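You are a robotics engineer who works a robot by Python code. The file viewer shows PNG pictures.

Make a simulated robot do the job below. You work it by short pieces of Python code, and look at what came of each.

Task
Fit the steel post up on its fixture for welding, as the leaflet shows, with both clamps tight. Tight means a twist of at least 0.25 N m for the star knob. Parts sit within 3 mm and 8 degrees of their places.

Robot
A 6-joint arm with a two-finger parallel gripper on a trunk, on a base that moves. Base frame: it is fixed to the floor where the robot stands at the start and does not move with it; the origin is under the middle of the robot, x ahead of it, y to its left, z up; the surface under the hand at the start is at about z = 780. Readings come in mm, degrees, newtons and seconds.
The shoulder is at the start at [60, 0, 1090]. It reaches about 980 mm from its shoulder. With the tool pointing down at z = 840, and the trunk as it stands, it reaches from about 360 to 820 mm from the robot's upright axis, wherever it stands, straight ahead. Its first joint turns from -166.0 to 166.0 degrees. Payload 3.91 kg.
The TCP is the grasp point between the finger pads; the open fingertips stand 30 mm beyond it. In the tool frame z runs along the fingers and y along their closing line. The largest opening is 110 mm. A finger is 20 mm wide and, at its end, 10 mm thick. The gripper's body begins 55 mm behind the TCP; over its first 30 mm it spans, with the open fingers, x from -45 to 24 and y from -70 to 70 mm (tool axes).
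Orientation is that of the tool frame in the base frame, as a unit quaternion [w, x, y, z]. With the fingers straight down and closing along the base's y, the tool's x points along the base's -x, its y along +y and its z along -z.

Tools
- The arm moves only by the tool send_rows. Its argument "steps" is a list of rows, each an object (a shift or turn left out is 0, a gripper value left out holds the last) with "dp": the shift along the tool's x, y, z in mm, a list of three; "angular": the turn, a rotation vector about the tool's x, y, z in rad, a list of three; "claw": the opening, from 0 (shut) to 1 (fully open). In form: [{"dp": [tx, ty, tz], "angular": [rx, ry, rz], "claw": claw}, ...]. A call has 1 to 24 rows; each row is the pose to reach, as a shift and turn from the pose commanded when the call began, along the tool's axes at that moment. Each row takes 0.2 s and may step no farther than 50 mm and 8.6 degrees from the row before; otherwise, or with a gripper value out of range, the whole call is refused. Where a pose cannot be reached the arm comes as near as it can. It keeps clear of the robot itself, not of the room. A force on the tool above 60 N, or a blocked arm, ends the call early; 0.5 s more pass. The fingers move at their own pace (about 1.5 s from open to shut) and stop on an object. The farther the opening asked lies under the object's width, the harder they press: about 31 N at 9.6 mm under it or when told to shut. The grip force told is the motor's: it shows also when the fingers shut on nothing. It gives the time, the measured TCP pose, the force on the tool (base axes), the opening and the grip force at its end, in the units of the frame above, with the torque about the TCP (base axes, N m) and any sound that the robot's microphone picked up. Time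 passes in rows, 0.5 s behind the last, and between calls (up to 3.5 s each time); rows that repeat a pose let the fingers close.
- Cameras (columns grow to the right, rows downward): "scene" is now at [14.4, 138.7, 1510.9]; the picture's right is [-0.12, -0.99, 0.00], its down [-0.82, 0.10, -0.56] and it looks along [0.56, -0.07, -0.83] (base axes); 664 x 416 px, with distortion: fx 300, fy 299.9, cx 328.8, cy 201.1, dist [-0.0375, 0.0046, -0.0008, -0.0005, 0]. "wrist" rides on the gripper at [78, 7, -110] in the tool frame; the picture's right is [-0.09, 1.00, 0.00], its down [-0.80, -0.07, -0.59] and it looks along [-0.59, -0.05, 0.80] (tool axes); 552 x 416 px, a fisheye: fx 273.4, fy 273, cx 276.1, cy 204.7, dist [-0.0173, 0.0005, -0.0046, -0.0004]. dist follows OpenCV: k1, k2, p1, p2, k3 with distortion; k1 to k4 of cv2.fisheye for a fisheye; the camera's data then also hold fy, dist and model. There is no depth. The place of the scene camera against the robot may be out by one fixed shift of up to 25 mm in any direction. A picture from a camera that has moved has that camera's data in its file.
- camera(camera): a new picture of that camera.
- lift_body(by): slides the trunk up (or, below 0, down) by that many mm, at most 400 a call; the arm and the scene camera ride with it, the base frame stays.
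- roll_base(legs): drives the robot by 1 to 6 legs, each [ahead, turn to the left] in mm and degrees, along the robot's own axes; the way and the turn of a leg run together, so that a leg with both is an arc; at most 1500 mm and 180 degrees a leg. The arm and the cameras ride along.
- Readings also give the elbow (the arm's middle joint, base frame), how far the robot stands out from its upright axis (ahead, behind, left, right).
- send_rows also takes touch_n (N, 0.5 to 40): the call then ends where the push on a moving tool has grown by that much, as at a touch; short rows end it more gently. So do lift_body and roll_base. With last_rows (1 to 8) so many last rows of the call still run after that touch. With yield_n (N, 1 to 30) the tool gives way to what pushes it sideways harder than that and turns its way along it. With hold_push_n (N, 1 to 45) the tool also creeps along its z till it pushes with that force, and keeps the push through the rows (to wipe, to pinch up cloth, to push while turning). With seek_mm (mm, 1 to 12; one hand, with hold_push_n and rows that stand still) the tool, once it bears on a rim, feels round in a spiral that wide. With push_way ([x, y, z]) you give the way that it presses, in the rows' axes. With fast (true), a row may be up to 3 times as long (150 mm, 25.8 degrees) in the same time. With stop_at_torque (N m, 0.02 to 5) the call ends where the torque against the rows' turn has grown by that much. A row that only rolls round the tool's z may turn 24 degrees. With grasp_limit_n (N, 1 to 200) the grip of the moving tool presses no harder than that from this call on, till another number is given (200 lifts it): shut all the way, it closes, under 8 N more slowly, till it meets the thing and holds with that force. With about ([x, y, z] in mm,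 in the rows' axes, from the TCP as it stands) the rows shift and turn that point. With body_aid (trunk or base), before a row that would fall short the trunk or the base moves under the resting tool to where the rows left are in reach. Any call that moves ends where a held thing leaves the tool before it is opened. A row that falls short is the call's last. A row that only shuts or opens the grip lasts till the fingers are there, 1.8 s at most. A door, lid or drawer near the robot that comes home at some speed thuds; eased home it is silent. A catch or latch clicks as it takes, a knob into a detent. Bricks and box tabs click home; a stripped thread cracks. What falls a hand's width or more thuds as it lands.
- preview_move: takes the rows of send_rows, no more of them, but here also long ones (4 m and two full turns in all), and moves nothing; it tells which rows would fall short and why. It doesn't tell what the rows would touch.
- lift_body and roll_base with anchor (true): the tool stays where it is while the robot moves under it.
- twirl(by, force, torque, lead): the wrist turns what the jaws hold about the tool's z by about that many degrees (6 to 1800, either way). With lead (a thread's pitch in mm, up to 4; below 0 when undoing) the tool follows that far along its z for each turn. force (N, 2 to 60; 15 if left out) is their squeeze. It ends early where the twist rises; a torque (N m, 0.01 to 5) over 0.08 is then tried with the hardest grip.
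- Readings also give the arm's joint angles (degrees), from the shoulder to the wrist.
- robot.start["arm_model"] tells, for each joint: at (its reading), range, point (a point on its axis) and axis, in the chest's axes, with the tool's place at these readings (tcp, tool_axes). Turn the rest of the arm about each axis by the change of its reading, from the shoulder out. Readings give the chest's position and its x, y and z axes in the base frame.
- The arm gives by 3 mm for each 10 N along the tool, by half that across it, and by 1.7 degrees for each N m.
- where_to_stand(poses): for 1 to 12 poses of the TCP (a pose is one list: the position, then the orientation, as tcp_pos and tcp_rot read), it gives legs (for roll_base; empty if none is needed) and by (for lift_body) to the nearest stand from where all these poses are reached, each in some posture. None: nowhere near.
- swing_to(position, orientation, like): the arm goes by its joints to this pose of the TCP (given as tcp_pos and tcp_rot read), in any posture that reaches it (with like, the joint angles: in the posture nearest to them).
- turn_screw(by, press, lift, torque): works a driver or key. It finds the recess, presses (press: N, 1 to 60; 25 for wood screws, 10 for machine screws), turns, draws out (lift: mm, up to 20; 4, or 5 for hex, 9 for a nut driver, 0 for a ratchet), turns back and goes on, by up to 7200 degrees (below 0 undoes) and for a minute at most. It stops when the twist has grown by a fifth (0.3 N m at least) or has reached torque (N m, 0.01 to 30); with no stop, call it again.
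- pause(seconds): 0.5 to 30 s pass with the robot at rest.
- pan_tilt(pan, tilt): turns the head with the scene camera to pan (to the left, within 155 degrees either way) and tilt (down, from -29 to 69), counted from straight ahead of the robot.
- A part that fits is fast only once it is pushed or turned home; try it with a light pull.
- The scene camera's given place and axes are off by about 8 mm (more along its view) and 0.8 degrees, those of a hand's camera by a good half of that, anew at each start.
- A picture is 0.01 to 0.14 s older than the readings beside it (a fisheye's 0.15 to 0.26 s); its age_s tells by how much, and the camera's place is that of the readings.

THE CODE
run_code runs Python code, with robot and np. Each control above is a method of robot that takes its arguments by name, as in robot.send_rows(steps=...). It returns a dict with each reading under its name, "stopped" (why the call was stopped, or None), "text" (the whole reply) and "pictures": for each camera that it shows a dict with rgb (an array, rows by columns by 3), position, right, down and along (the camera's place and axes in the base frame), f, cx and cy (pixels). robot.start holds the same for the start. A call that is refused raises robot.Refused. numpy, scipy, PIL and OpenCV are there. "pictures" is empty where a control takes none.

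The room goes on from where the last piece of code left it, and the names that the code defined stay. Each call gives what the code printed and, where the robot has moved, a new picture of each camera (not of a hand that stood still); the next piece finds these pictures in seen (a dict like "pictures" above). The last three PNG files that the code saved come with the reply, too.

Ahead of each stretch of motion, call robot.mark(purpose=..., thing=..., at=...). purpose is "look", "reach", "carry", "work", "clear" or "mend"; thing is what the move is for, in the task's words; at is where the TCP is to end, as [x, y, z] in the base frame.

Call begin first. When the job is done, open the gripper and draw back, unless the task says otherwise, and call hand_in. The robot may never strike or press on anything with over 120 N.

Request:
begin()

```text
The code runs in /workdir/runs/start0.
time_s: 0.0
tcp_pos: [389.7, -289.3, 1096.4]
tcp_rot: [-0.001, 0.0, 1.0, 0.0]
force: [0.9, 0.9, 1.1]
moment: [0.04, 0.05, 0.0]
width: 110.1
grasp_force: 0.0
joint angles: [41.2, 10.6, 0.0, 113.2, 0.0, 56.2, -41.2]
elbow: [144.1, -72.0, 1476.2]
trunk travel left (down, up): [-515.0, 95.0]
robot x, y, heading: [-2.1, 3.4, 0.2]
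stands out: [448.0, 260.0, 263.0, 359.0]
chest position: [-0.9, -0.4, 1089.8]
chest axes: [[1.0, 0.0, -0.0001], [0.0, 1.0, 0.0], [0.0001, 0.0, 1.0]]
head pan, tilt: [-7.1, 55.6]
at 0 s; pictures: scene, wrist
```

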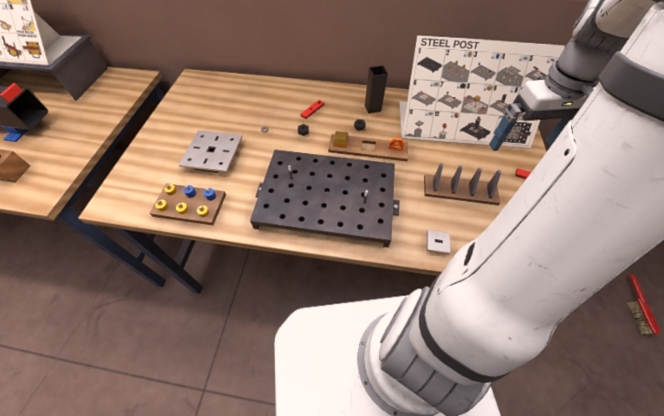

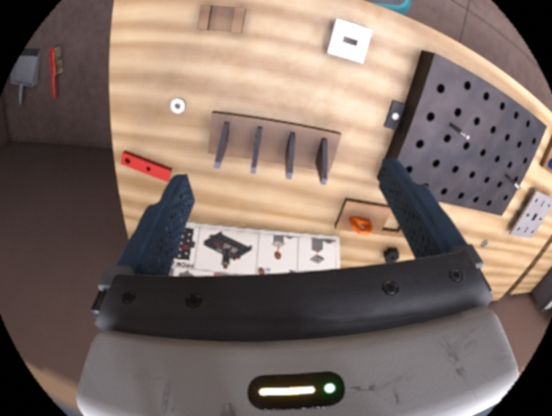

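```python
from PIL import Image
import cv2
print(robot.start.keys())
print(robot.start['arm_model'])
p=robot.start['pictures']
for k,v in p.items():
    print(k,{a:(b if a!='rgb' else b.shape) for a,b in v.items()})
def crop(pic,box,s,name):
    im=Image.fromarray(pic['rgb'] if isinstance(pic,dict) else pic).crop(box)
    im=im.resize((im.width*s,im.height*s),Image.BICUBIC); im.save(name)
crop(p['scene'],(390,20,570,160),7,'a.png')
crop(p['scene'],(130,50,530,270),3,'b.png')
```

```text
dict_keys(['stopped', 'text', 'time_s', 'tcp_pos', 'tcp_rot', 'force', 'moment', 'width', 'grasp_force', 'joint angles', 'elbow', 'trunk travel left (down, up)', 'robot x, y, heading', 'stands out', 'chest position', 'chest axes', 'head pan, tilt', 'pictures', 'arm_model'])
{'at': [41.24, 10.6, 0.0, 113.22, 0.0, 56.18, -41.23], 'range': [[-164.0, 164.0], [-84.0, 118.0], [0.0, 0.0], [2.0, 147.0], [-164.0, 164.0], [-115.0, 115.0], [-172.0, 172.0]], 'point': [[59.9, 0.0, -159.8], [59.9, 0.0, 0.2], [76.5, -14.5, 118.1], [143.2, -73.0, 386.4], [233.0, -151.7, 351.9], [390.2, -289.5, 211.8], [390.2, -289.5, 141.8]], 'axis': [[0.0001, 0.0, -1.0], [0.6592, 0.752, 0.0], [0.0, 0.0, 0.0], [0.6592, 0.752, 0.0], [0.6247, -0.5476, -0.5566], [0.6591, 0.752, 0.0], [0.0, 0.0, -1.0]], 'slides': [False, False, False, False, False, False, False], 'tcp': [390.2, -289.5, 6.8], 'tool_axes': [[-1.0, 0.0, 0.0], [0.0, 1.0, 0.0], [0.0, 0.0, -1.0]]}
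scene {'position': array([  14.4,  138.7, 1510.9]), 'right': array([-0.1239, -0.9923,  0.    ]), 'down': array([-0.8188,  0.1022, -0.5649]), 'along': array([ 0.5605, -0.07  , -0.8252]), 'f': 300.0, 'cx': 328.8, 'cy': 201.1, 'fy': 299.9, 'dist': array([-0.0375,  0.0046, -0.0008, -0.0005,  0.    ]), 'model': 'radial', 'age_s': 0.077, 'rgb': (416, 664, 3)}
wrist {'position': array([ 312.6, -282.6, 1208.3]), 'right': array([ 0.088 ,  0.9961, -0.001 ]), 'down': array([ 0.8019, -0.0703,  0.5934]), 'along': array([ 0.5911, -0.053 , -0.8049]), 'f': 273.4, 'cx': 276.1, 'cy': 204.7, 'fy': 273.0, 'dist': array([-0.0173,  0.0005, -0.0046, -0.0004]), 'model': 'fisheye', 'age_s': 0.226, 'rgb': (416, 552, 3)}
at 0 s; pictures: a.png, b.png
```

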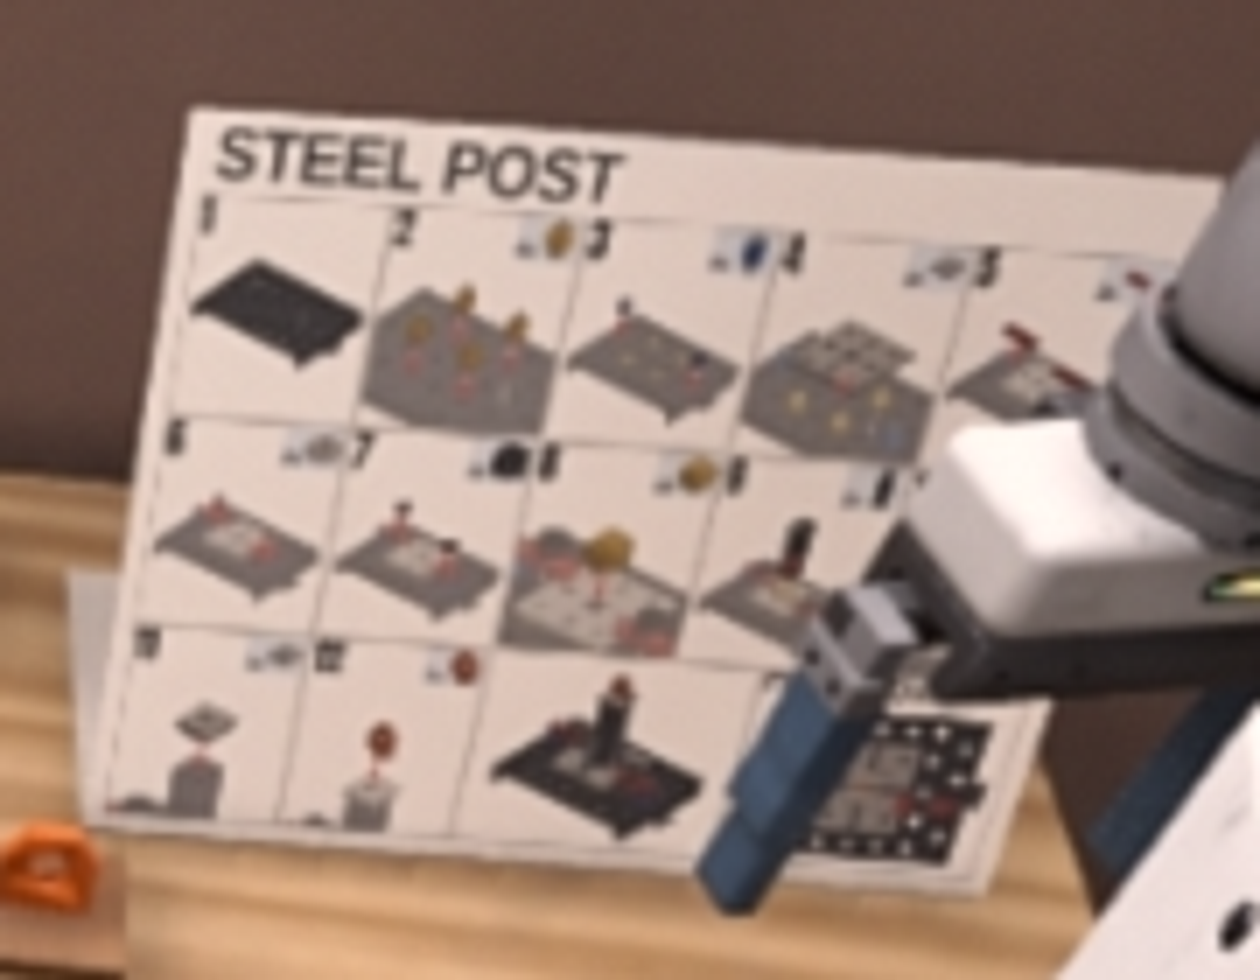

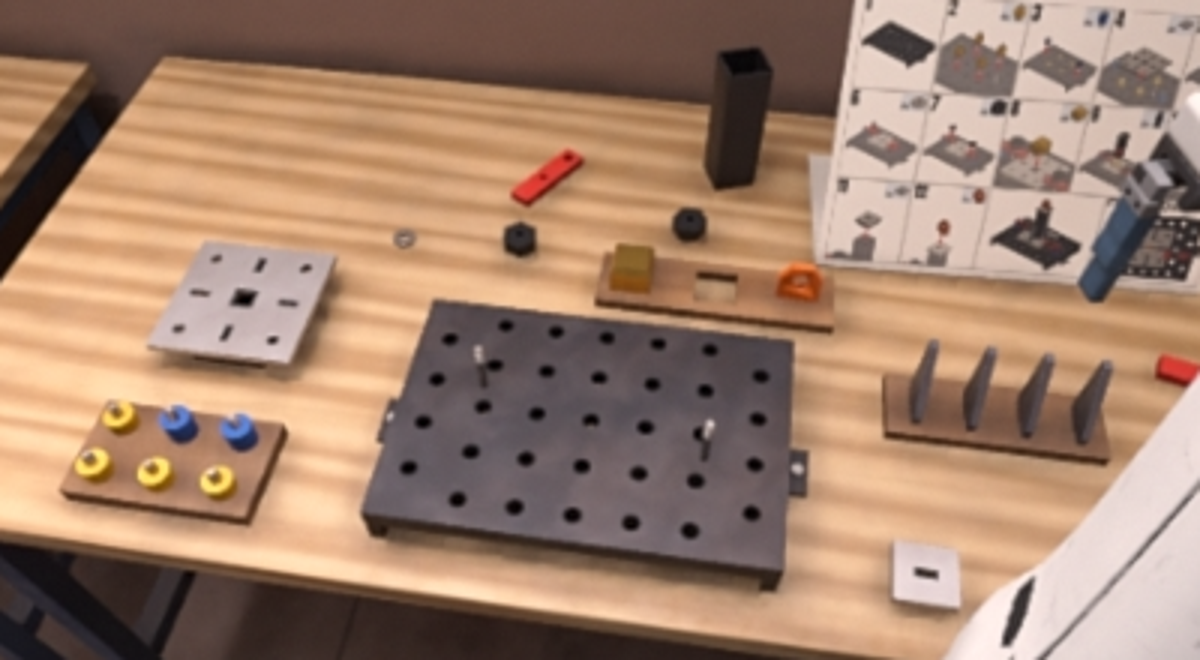

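```python
from scipy.spatial.transform import Rotation as Rot, Slerp
np.set_printoptions(precision=2,suppress=True)
def Kmat(c): return np.array([[c['f'],0,c['cx']],[0,c['fy'],c['cy']],[0,0,1.]])
def camR(c):
    M=np.array([c['right'],c['down'],c['along']],float).T
    u,s,vt=np.linalg.svd(M); return u@vt
def rays(c,uv):
    uv=np.array(uv,float).reshape(-1,1,2)
    if c['model']=='fisheye':
        d=(uv[:,0]-[c['cx'],c['cy']])/[c['f'],c['fy']]
        td=np.linalg.norm(d,axis=1); t=td.copy(); k=c['dist']
        for _ in range(20): t=td/(1+k[0]*t**2+k[1]*t**4+k[2]*t**6+k[3]*t**8)
        r=np.c_[d/np.maximum(td,1e-9)[:,None]*np.sin(t)[:,None],np.cos(t)]
    else:
        n=cv2.undistortPoints(uv,Kmat(c),np.array(c['dist'],float))[:,0]
        r=np.c_[n,np.ones(len(n))]; r/=np.linalg.norm(r,axis=1)[:,None]
    return r@camR(c).T
def onz(c,uv,z):
    r=rays(c,uv); o=np.array(c['position'],float)
    return o+r*((z-o[2])/r[:,2])[:,None]
def proj(c,P):
    P=np.array(P,float).reshape(-1,3)
    q=(P-np.array(c['position'],float))@camR(c)
    k=c['dist']
    if c['model']=='fisheye':
        rr=np.hypot(q[:,0],q[:,1]); t=np.arctan2(rr,q[:,2])
        td=t*(1+k[0]*t**2+k[1]*t**4+k[2]*t**6+k[3]*t**8)
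        d=q[:,:2]/np.maximum(rr,1e-9)[:,None]*td[:,None]
    else:
        x=q[:,0]/q[:,2];y=q[:,1]/q[:,2];r2=x*x+y*y
        f=1+k[0]*r2+k[1]*r2*r2+k[4]*r2**3
        d=np.c_[x*f+2*k[2]*x*y+k[3]*(r2+2*x*x), y*f+k[2]*(r2+2*y*y)+2*k[3]*x*y]
    return d*[c['f'],c['fy']]+[c['cx'],c['cy']]
def planeview(c,o,ex,ey,w,h,s):
    # picture of the plane o + a*ex + b*ey, a in 0..w (right), b in 0..h (down), s px/mm
    a,b=np.meshgrid(np.arange(int(w*s))/s,np.arange(int(h*s))/s)
    P=np.array(o,float)+a.reshape(-1,1)*np.array(ex,float)+b.reshape(-1,1)*np.array(ey,float)
    uv=proj(c,P).reshape(a.shape+(2,)).astype(np.float32)
    return cv2.remap(c['rgb'],uv[...,0],uv[...,1],cv2.INTER_CUBIC)
def top(c,xr,yr,z,s,name=None,grid=50):
    im=planeview(c,[xr[1],yr[1],z],[0,-1,0],[-1,0,0],yr[1]-yr[0],xr[1]-xr[0],s).copy()
    if grid:
        for x in np.arange(np.ceil(xr[0]/grid)*grid,xr[1]+.1,grid):
            v=int(round((xr[1]-x)*s)); cv2.line(im,(0,v),(12,v),(0,255,255),1); cv2.putText(im,str(int(x)),(14,v+4),0,0.4,(0,255,255),1)
            for y in np.arange(np.ceil(yr[0]/grid)*grid,yr[1]+.1,grid):
                u=int(round((yr[1]-y)*s)); cv2.drawMarker(im,(u,v),(0,255,255),cv2.MARKER_CROSS,5,1)
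        for y in np.arange(np.ceil(yr[0]/grid)*grid,yr[1]+.1,grid):
            u=int(round((yr[1]-y)*s)); cv2.line(im,(u,0),(u,12),(0,255,255),1); cv2.putText(im,str(int(y)),(u-12,24),0,0.4,(0,255,255),1)
    if name: Image.fromarray(im).save(name)
    return im
def avgcam(name,n=6):
    cs=[robot.camera(camera=name)['pictures'][name] for _ in range(n)]
    c=dict(cs[-1]); c['rgb']=np.clip(np.mean([x['rgb'].astype(float) for x in cs],0)+.5,0,255).astype(np.uint8); return c
S0=avgcam('scene',8); W0=avgcam('wrist',8)
top(S0,(250,900),(-650,750),780,1,'a.png',100)
top(W0,(200,800),(-650,350),780,1.3,'b.png',100)
print(onz(S0,[(402,138),(531,147)],780))
r=robot.camera(camera='scene'); print(r['text'])
```

```text
[[ 742.32 -207.81  780.  ]
 [ 648.   -641.38  780.  ]]
taken
at 0 s; pictures: a.png, b.png
```

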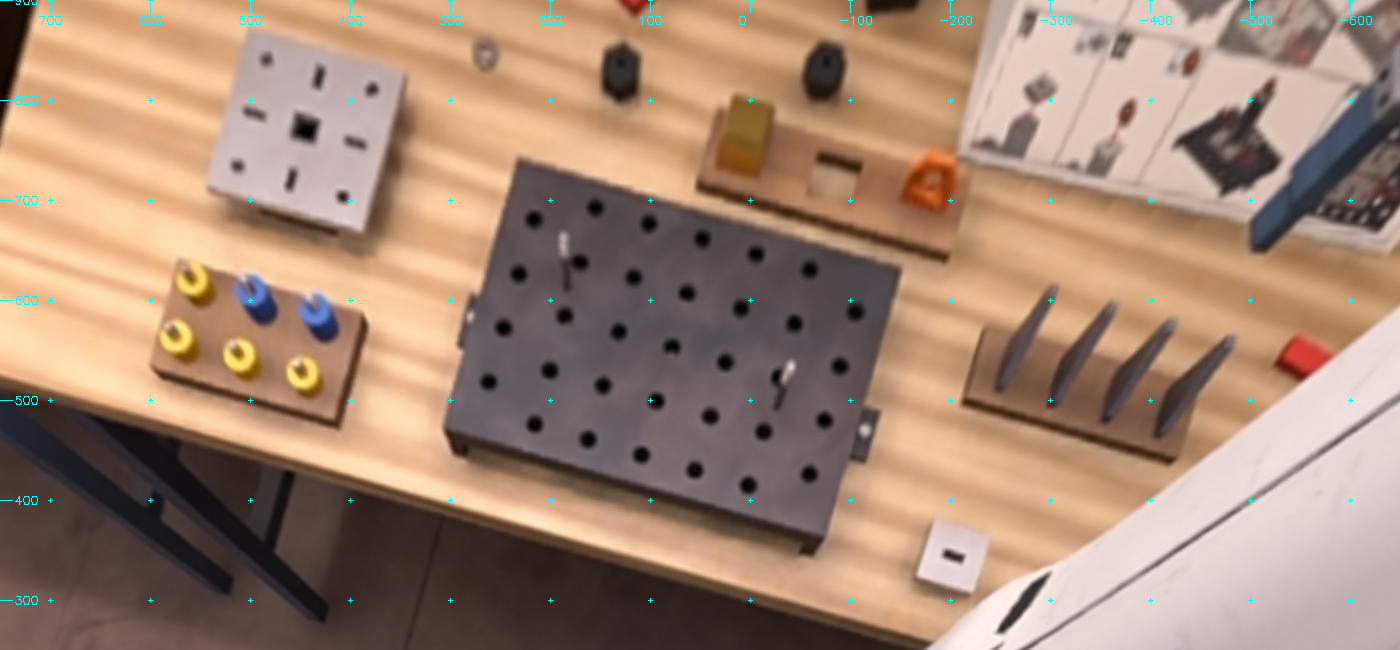

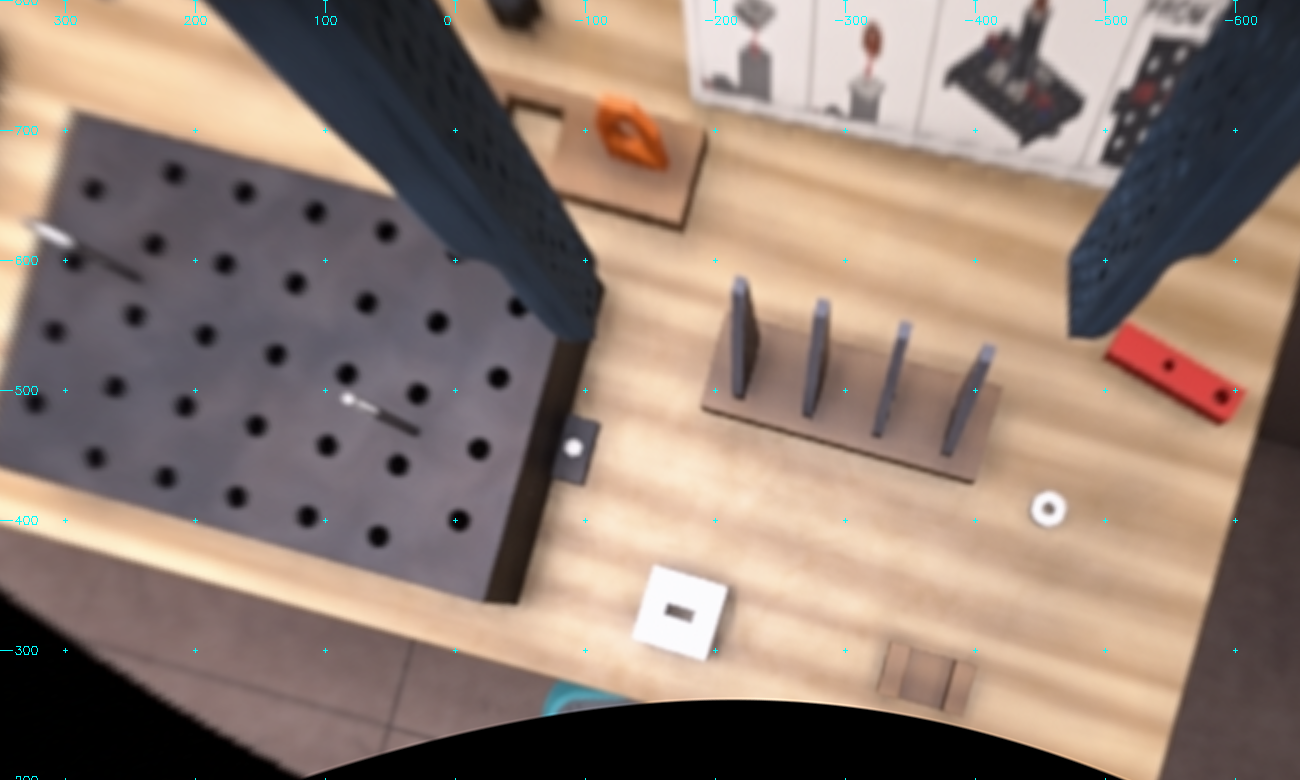

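```python
from scipy.optimize import least_squares
def q2R(q): return Rot.from_quat([q[1],q[2],q[3],q[0]]).as_matrix()
def R2q(R):
    q=Rot.from_matrix(R).as_quat(); return [float(q[3]),float(q[0]),float(q[1]),float(q[2])]
def Rz(a): return Rot.from_euler('z',a,degrees=True).as_matrix()
def Ry(a): return Rot.from_euler('y',a,degrees=True).as_matrix()
def Rx(a): return Rot.from_euler('x',a,degrees=True).as_matrix()
RD=np.diag([-1.,1,-1])
def down(yaw,pitch=0): return Rz(yaw)@Ry(-pitch)@RD   # pitch>0: fingers point outward
class St: pass
st=St(); st.r=robot.start; st.p=np.array(robot.start['tcp_pos'],float); st.R=q2R(robot.start['tcp_rot']); st.claw=1.0
def upd(r,show=True):
    st.r=r; st.p=np.array(r['tcp_pos'],float); st.R=q2R(r['tcp_rot'])
    if show:
        e=Rot.from_matrix(st.R@RD.T).as_euler('ZYX',degrees=True)
        print('t',r['time_s'],'p',st.p,'ypr',e,'F',r['force'],'M',r['moment'],'w',r['width'],'g',r['grasp_force'],'stop',r['stopped'])
        ex=[l for l in r['text'].split('\n') if not any(l.startswith(k) for k in ['time_s','tcp_','force:','moment:','width','grasp_force','joint angles','elbow','trunk travel','robot x','stands out','chest','head pan'])]
        if ex: print('  ',ex)
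    return r
def mkrows(poses,p0=None,R0=None):
    p0=st.p if p0 is None else p0; R0=st.R if R0 is None else R0
    rows=[]
    for p,R,c in poses:
        d={'dp':[float(x) for x in R0.T@(np.array(p)-p0)],'angular':[float(x) for x in Rot.from_matrix(R0.T@R).as_rotvec()]}
        if c is not None: d['claw']=float(np.clip(c,0,1))
        rows.append(d)
    return rows
def path(wps,claw=None,v=42,w=7.5,blend=40,p0=None,R0=None):
    # wps: list of (p,R or None); smooth path with rounded corners and eased ends
    p0=st.p if p0 is None else p0; R0=st.R if R0 is None else R0
    P=[np.array(p0,float)];Rs=[R0]
    for p,R in wps:
        P.append(np.array(p,float)); Rs.append(Rs[-1] if R is None else R)
    T=[0]
    for i in range(1,len(P)):
        a=np.degrees(Rot.from_matrix(Rs[i-1].T@Rs[i]).magnitude())
        T.append(T[-1]+max(np.linalg.norm(P[i]-P[i-1])/v,a/w,1e-3))
    T=np.array(T);P=np.array(P); sl=Slerp(T,Rot.from_matrix(np.array(Rs)))
    def lin(t): return np.array([np.interp(t,T,P[:,k]) for k in range(3)])
    def pos(t):
        for i in range(1,len(P)-1):
            l0=np.linalg.norm(P[i]-P[i-1]);l1=np.linalg.norm(P[i+1]-P[i])
            a=(T[i]-T[i-1])*min(.5,blend/max(l0,1e-6)); b=(T[i+1]-T[i])*min(.5,blend/max(l1,1e-6))
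            if T[i]-a<t<T[i]+b:
                s=0.5*(t-(T[i]-a))/a if t<T[i] else 0.5+0.5*(t-T[i])/b
                return (1-s)**2*lin(T[i]-a)+2*s*(1-s)*P[i]+s*s*lin(T[i]+b)
        return lin(t)
    n=1
    while True:
        k=np.arange(n); sp=np.minimum(1,np.minimum((k+1)/2.5,(n-k)/3.0))
        if sp.sum()>=T[-1]: break
        n+=1
    ts=np.minimum(np.cumsum(sp)/sp.sum()*T[-1],T[-1])
    return [(pos(t),sl(t).as_matrix(),claw) for t in ts]
def run(poses,show=True,**kw):
    p0,R0=st.p,st.R
    n=len(poses); m=int(np.ceil(n/24)); k=int(np.ceil(n/m))
    for i in range(0,n,k):
        ch=poses[i:i+k]
        r=robot.send_rows(steps=mkrows(ch,p0,R0),**kw)
        p0,R0=ch[-1][0],ch[-1][1]
        upd(r,show and (i+k>=n or r['stopped'] is not None))
        if r['stopped']: break
    return r
def go(wps,width=None,v=42,w=7.5,blend=40,**kw):
    return run(path(wps,None if width is None else width/110,v,w,blend),**kw)
def prev(wps):
    print(robot.preview_move(steps=mkrows([(p,R,None) for p,R in wps]))['text'])
def mark(purpose,thing,at): robot.mark(purpose=purpose,thing=thing,at=[float(round(x,1)) for x in at])
# leaflet plane
def f(x):
    o=np.array([x[0],x[1],783]); e=Rz(x[2])@[0,-1,0]; u=Rz(x[2])@[np.sin(np.radians(x[3])),0,np.cos(np.radians(x[3]))]
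    return np.r_[(proj(S0,[o,o+e*x[4],o+u*x[5]])-[(402.5,138),(531,147),(417,35)]).ravel()]
s=least_squares(f,[740,-200,-14,20,420,297]); print(s.x,s.fun)
crop(W0,(150,200,400,300),5,'a.png')
```

```text
[ 739.13 -208.11  -12.29   31.83  440.16  316.63] [ 0.  0. -0.  0.  0. -0.]
at 0 s; pictures: a.png
```

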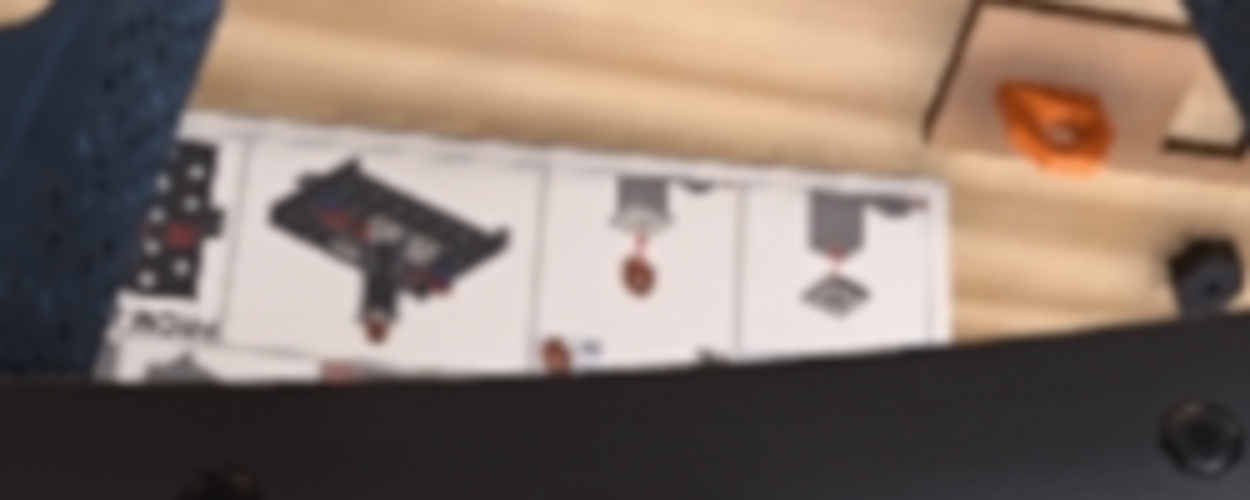

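```python
CAM=np.array([78,7,-110.])
R=down(-9,42); p=np.array([540,-385,1060])-R@CAM; print(p)
prev([(p,R)])
mark('look','leaflet',p)
r=go([(p,R)])
print(r['text'])
W1=avgcam('wrist',8)
Lo=np.array([730,-192,783]); Le=Rz(-12.3)@[0,-1,0]; Lu=Rz(-12.3)@[np.sin(np.radians(31.8)),0,np.cos(np.radians(31.8))]
Image.fromarray(planeview(W1,Lo+Lu*330-Le*15,Le,-Lu,470,345,3.4)).save('a.png')
```

```text
[ 668.85 -412.5  1030.45]
every row is in reach
t 2.5 p [ 669.5 -412.  1028.5] ypr [ -8.79 -41.95   0.18] F [0.6, -0.2, 0.0] M [0.01, 0.01, 0.01] w 110.1 g 0.0 stop None
   ["joints allow a turn about the tool's z of: [240.0, -100.0]"]
time_s: 2.5
tcp_pos: [669.5, -412.0, 1028.5]
tcp_rot: [0.357, 0.071, 0.931, -0.026]
force: [0.6, -0.2, 0.0]
moment: [0.01, 0.01, 0.01]
width: 110.1
grasp_force: 0.0
joint angles: [39.6, 41.3, 0.0, 84.2, 51.6, 26.0, -72.5]
elbow: [282.1, -185.8, 1363.3]
joints allow a turn about the tool's z of: [240.0, -100.0]
trunk travel left (down, up): [-515.0, 95.0]
robot x, y, heading: [-2.1, 3.4, 0.2]
stands out: [706.0, 260.0, 263.0, 483.0]
chest position: [-1.0, -0.4, 1089.8]
chest axes: [[1.0, 0.0, 0.0], [0.0, 1.0, 0.0], [0.0, 0.0, 1.0]]
head pan, tilt: [-7.1, 55.6]
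at 3 s; pictures: scene, wrist, a.png
```

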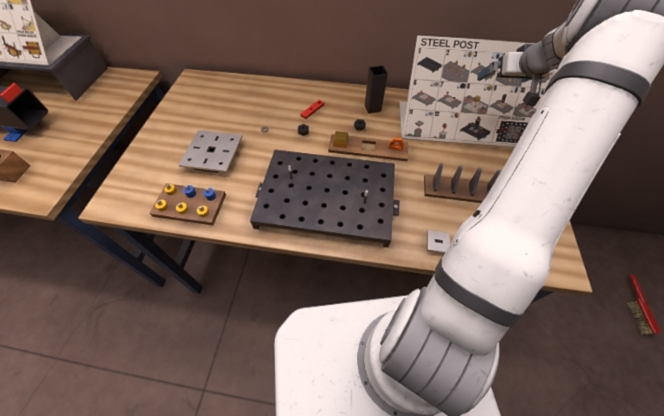

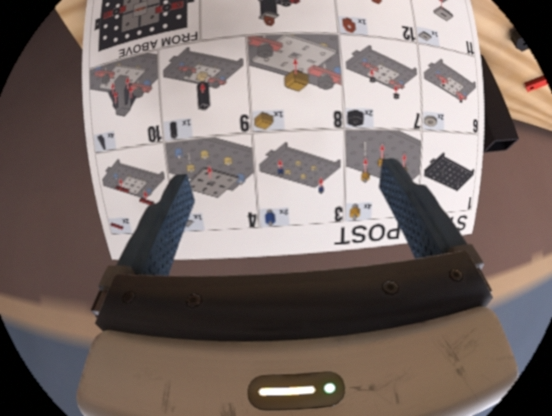

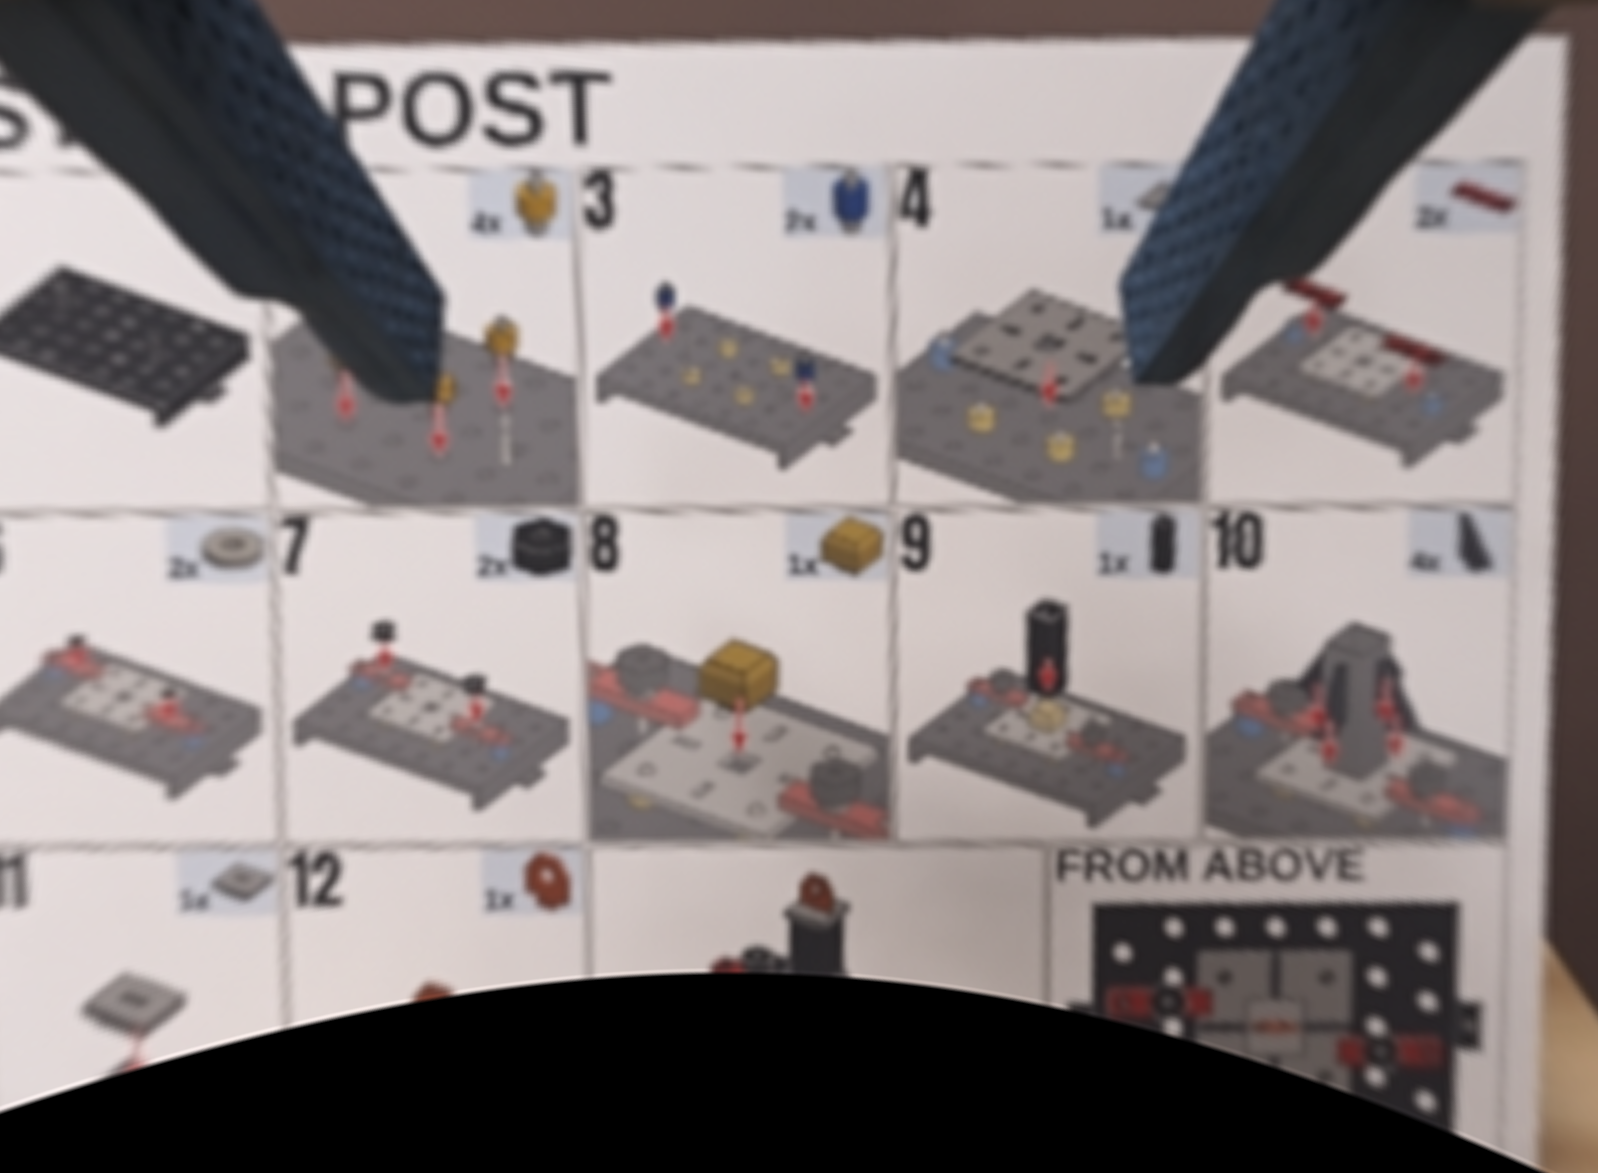

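```python
S1=avgcam('scene',8)
for z in (300,400,800,850,900): print(z,onz(S1,[(276,345),(298,309),(400,297),(275,410)],z)[:,:2].tolist())
print(onz(S1,[(313,108),(374,108),(264.5,129.5),(303,130),(360,125)],785))
print(onz(S1,[(82,219),(590,291),(183,70)],780))
def P7(p,R): return [float(x) for x in p]+R2q(R)
L=[P7([600,550,830],down(-15)),P7([750,440,820],down(-15)),P7([940,100,812],down(-15)),P7([900,-130,880],down(-15)),P7([510,-550,812],down(-15)),P7([470,50,850],down(-15)),P7([530,85,1000],down(-15)),P7([330,-175,815],down(-15))]
for sub in ([0,1,5],[0,1,2,3,4,5],[0,1,2,3,4,5,6,7],[2,3]):
    print(sub,robot.where_to_stand(poses=[L[i] for i in sub])['text'])
Image.fromarray(planeview(W1,Lo+Lu*200+Le*150,Le,-Lu,300,200,5)).save('a.png')
crop(W0,(290,0,552,130),5,'b.png')
```

```text
300 [[218.6364306126804, 310.4579885159486], [340.0749877542571, 220.30945384000336], [335.6899083386661, -191.04082161425816], [15.281797910613685, 320.27981871298425]]
400 [[201.76993208987255, 296.27366375618743], [313.17970426641693, 213.56988378136901], [309.1567587525181, -163.8097685451147], [15.208976215129857, 305.28437576038834]]
800 [[134.30393799864112, 239.53636471714253], [205.5985703150561, 186.6116035468316], [203.02416040792616, -54.88555626854088], [14.91768943319454, 245.30260395000457]]
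850 [[125.87068873723717, 232.4442023372619], [192.15092857113598, 183.24181851751442], [189.75758561485216, -41.27002973396915], [14.881278585452625, 237.80488247370658]]
900 [[117.43743947583324, 225.3520399573813], [178.70328682721586, 179.87203348819725], [176.49101082177816, -27.654503199397425], [14.844867737710711, 230.30716099740863]]
[[ 933.35   83.42  785.  ]
 [ 905.55 -143.13  785.  ]
 [ 838.45  263.75  785.  ]
 [ 818.68  129.45  785.  ]
 [ 819.48  -73.78  785.  ]]
[[ 536.48  794.82  780.  ]
 [ 156.87 -541.38  780.  ]
 [1266.11  613.94  780.  ]]
[0, 1, 5] legs: [[0.0, 56.3], [270.4, 0.0], [0.0, -56.3]]
by: 0.0
[0, 1, 2, 3, 4, 5] legs: [[300.0, 0.0], [0.0, -15.0]]
by: -300.0
[0, 1, 2, 3, 4, 5, 6, 7] legs: [[300.0, 0.0], [0.0, -15.0]]
by: -400.0
[2, 3] legs: [[0.0, 21.8], [403.9, 0.0], [0.0, -21.8]]
by: -300.0
at 3 s; pictures: scene, wrist, a.png, b.png
```

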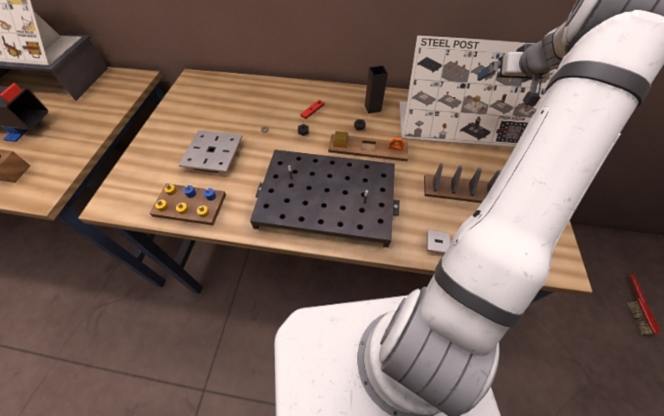

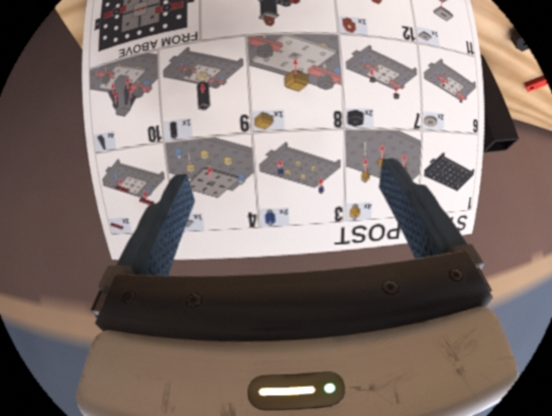

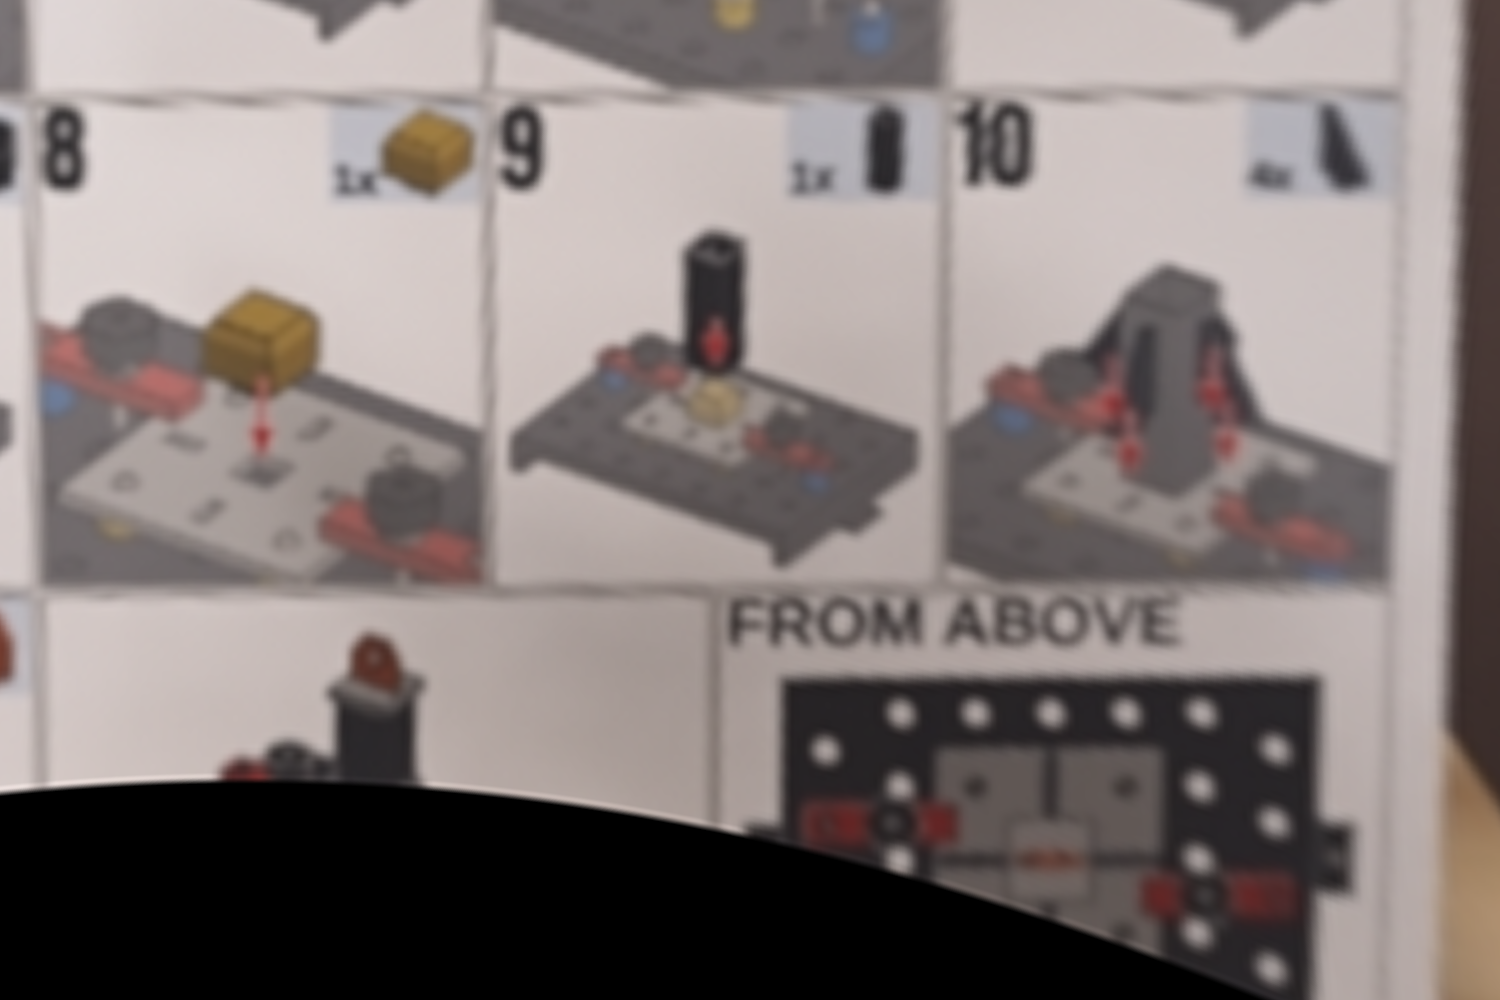

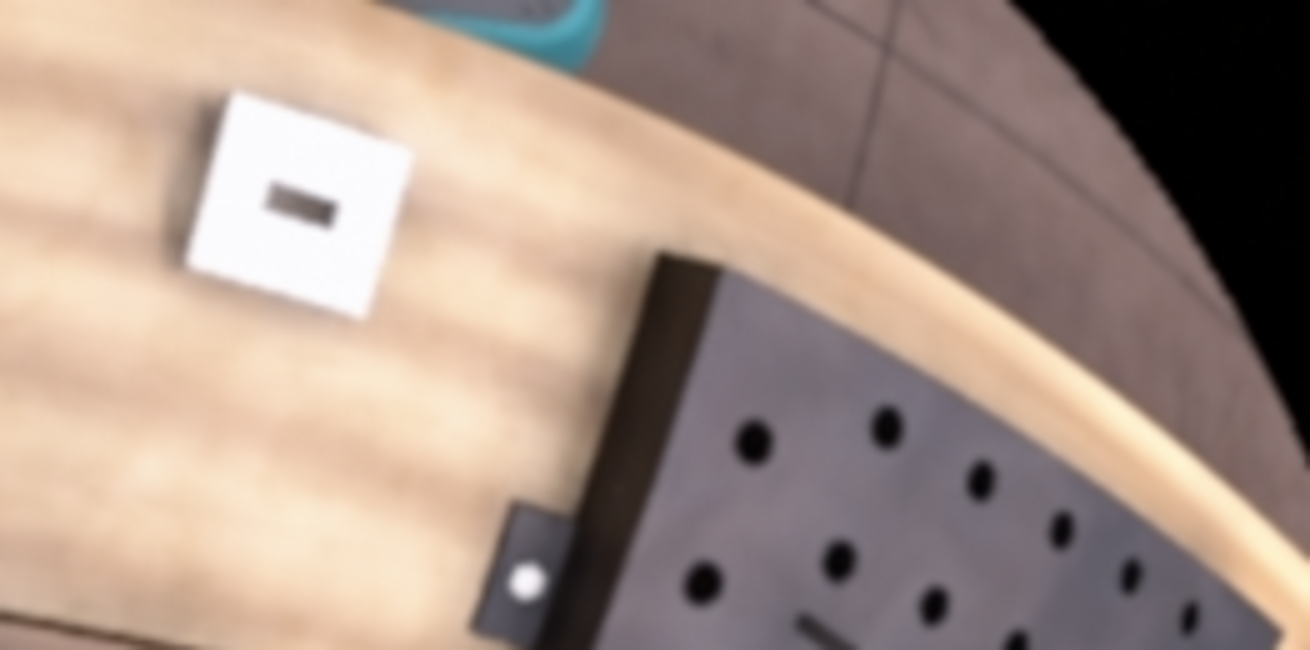

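```python
VIEWS={}
def snap(name,n=6):
    c=avgcam('wrist',n); c['tp']=st.p.copy(); c['tR']=st.R.copy(); c['width']=st.r['width']; c['joints']=st.r['joint angles']; VIEWS[name]=c; return c
W0['tp']=np.array(robot.start['tcp_pos']);W0['tR']=q2R(robot.start['tcp_rot']); VIEWS['W0']=W0
W1['tp']=st.p.copy();W1['tR']=st.R.copy(); VIEWS['W1']=W1
for c in (W0,W1): print(c['tR'].T@(c['position']-c['tp']), Rot.from_matrix(c['tR'].T@camR(c)).as_rotvec(degrees=True))
mark('look','fixture and parts',[510,80,1010])
go([([575,-110,1020],down(-10,17))])
W2=snap('W2'); Image.fromarray(W2['rgb'][::-1,::-1]).resize((1380,1040),Image.BICUBIC).save('a.png')
go([([500,80,1010],down(-10,0))])
W3=snap('W3'); Image.fromarray(W3['rgb'][::-1,::-1]).resize((1380,1040),Image.BICUBIC).save('b.png')
```

```text
[  77.32    6.7  -111.75] [-27.59 -30.21  91.48]
[  77.27    6.18 -110.03] [-27.53 -30.29  91.36]
t 4.9 p [ 577.2 -110.1 1022.3] ypr [-10.06 -17.22  -0.22] F [-0.2, -0.2, 0.1] M [-0.02, -0.02, 0.03] w 110.1 g 0.1 stop None
   ["joints allow a turn about the tool's z of: [170.0, -170.0]"]
t 6.8 p [ 499.3   82.  1009.8] ypr [-10.33   0.     0.  ] F [-0.3, 0.2, 0.5] M [0.01, -0.03, 0.0] w 110.1 g 0.1 stop None
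   ["joints allow a turn about the tool's z of: [150.0, -190.0]"]
at 7 s; pictures: scene, wrist, a.png, b.png
```

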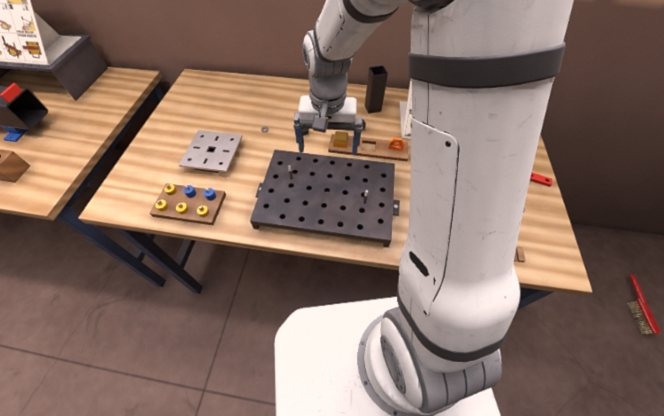

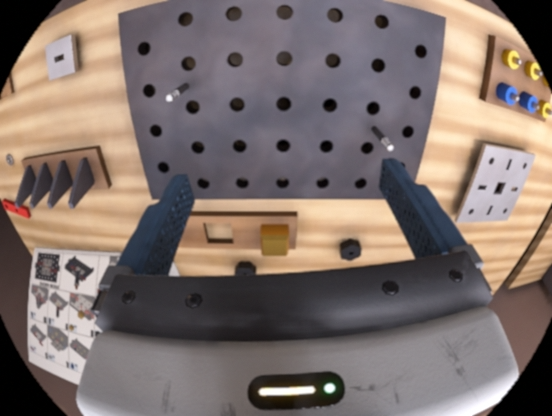

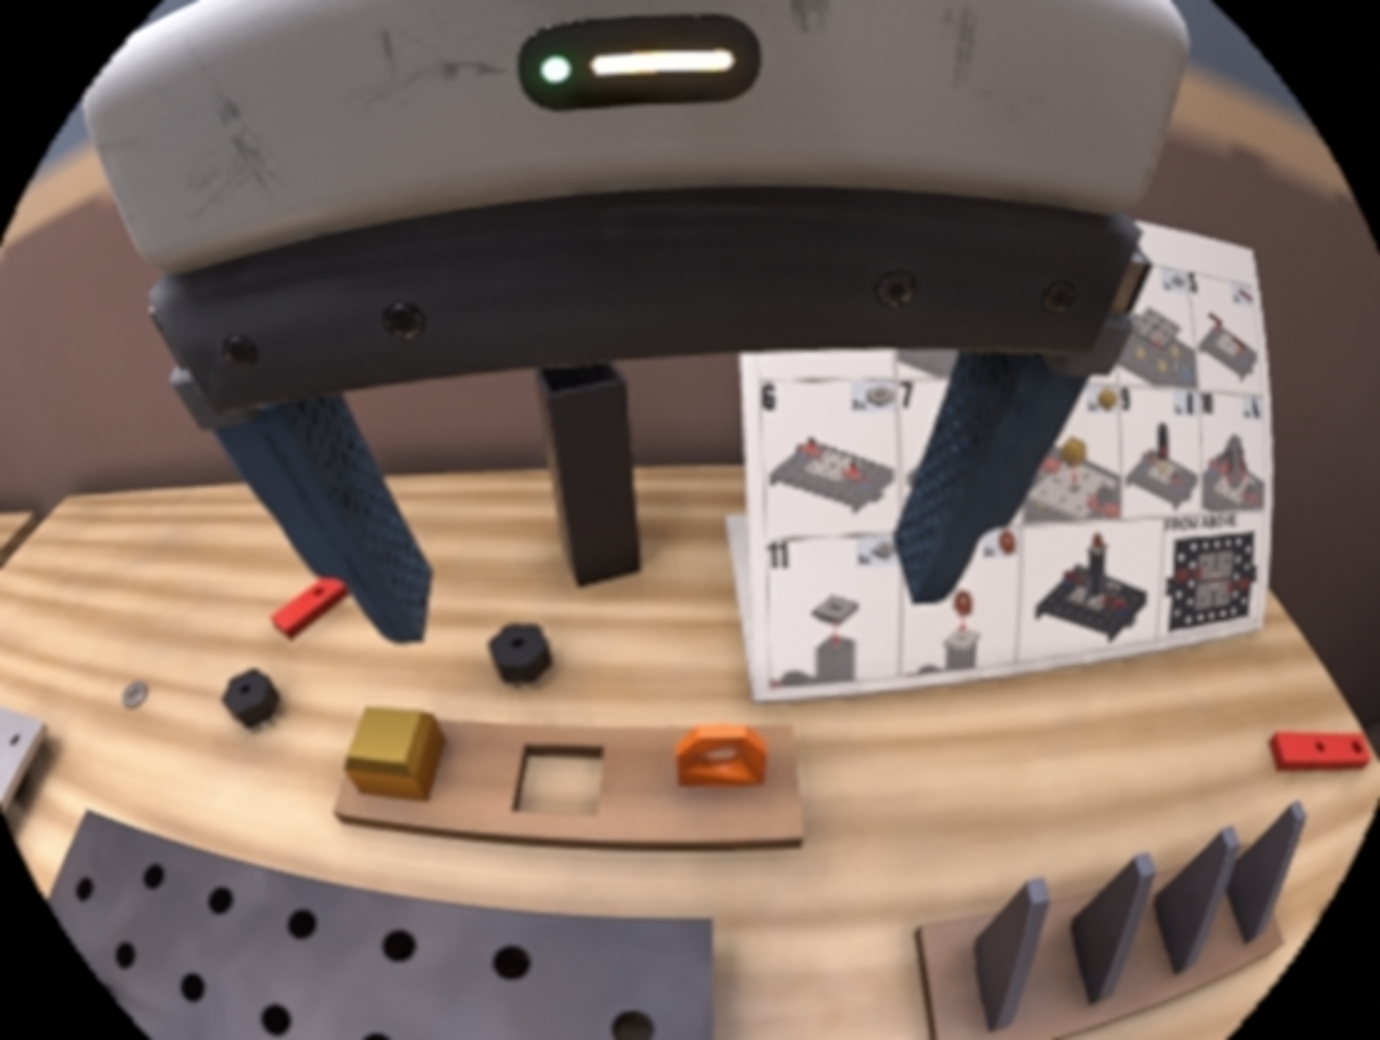

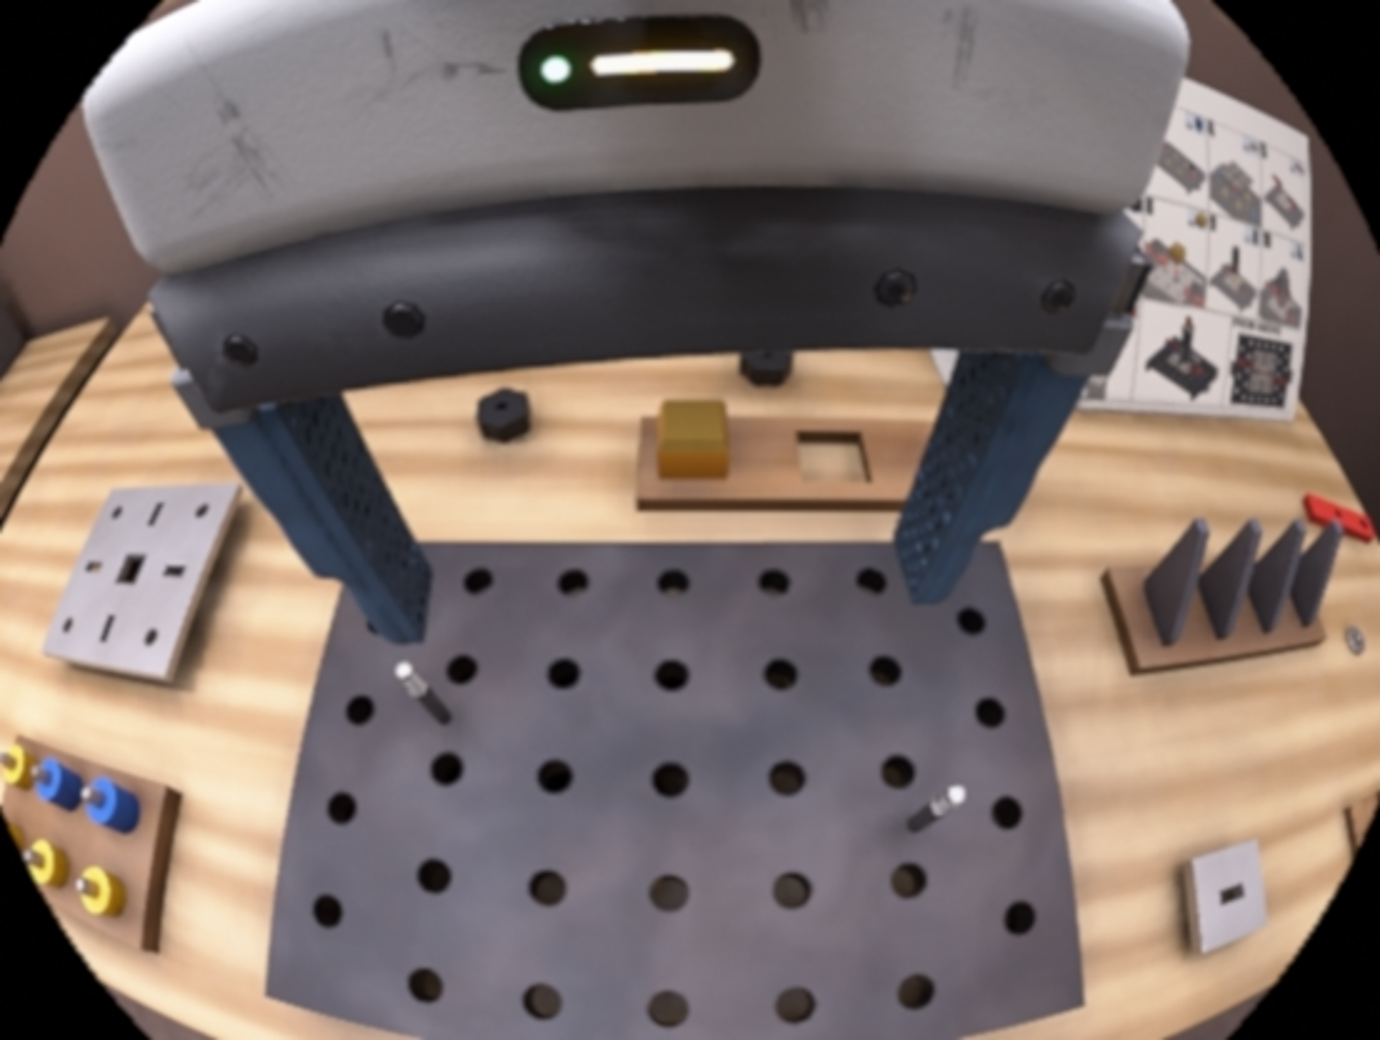

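```python
for c in (W0,W1,W2,W3): print(c['tR'].T@(c['position']-c['tp']), Rot.from_matrix(c['tR'].T@camR(c)).as_rotvec(degrees=True), c['position'])
for i in range(3):
    r=robot.camera(camera='wrist'); print(r['pictures']['wrist']['position'],r['pictures']['wrist']['along'],[k for k in r])
HOLES=np.array([(a,b) for a in (-100,-50,0,50,100) for b in (-100,-50,0,50,100)]+[(a,b) for a in (-75,-25,25,75) for b in (-150,150)],float)
FX=np.array([518,100,825,-15.])
def fx(a,b,dz=0,F=None):
    F=FX if F is None else F
    return F[:3]+Rz(F[3])@np.array([a,b,dz],float)
ims=[top(c,(350,700),(-130,330),825,1.6) for c in (W0,W2,W3,S0)]
Image.fromarray(np.vstack([np.hstack(ims[:2]),np.hstack(ims[2:])])).save('a.png')
```

```text
[  77.32    6.7  -111.75] [-27.59 -30.21  91.48] [ 312.6 -282.6 1208.3]
[  77.27    6.18 -110.03] [-27.53 -30.29  91.36] [ 540.9 -386.2 1058.7]
[  77.9     6.6  -110.02] [-27.53 -30.25  91.47] [ 473.1  -84.5 1104.3]
[  78.24    5.97 -108.9 ] [-27.56 -30.18  91.63] [ 423.4  101.9 1118.7]
[ 423.4  101.9 1118.7] [ 0.57 -0.16 -0.8 ] ['stopped', 'text', 'taken', 'pictures']
[ 423.4  101.9 1118.7] [ 0.57 -0.16 -0.8 ] ['stopped', 'text', 'taken', 'pictures']
[ 423.4  101.9 1118.7] [ 0.57 -0.16 -0.8 ] ['stopped', 'text', 'taken', 'pictures']
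at 7 s; pictures: a.png
```

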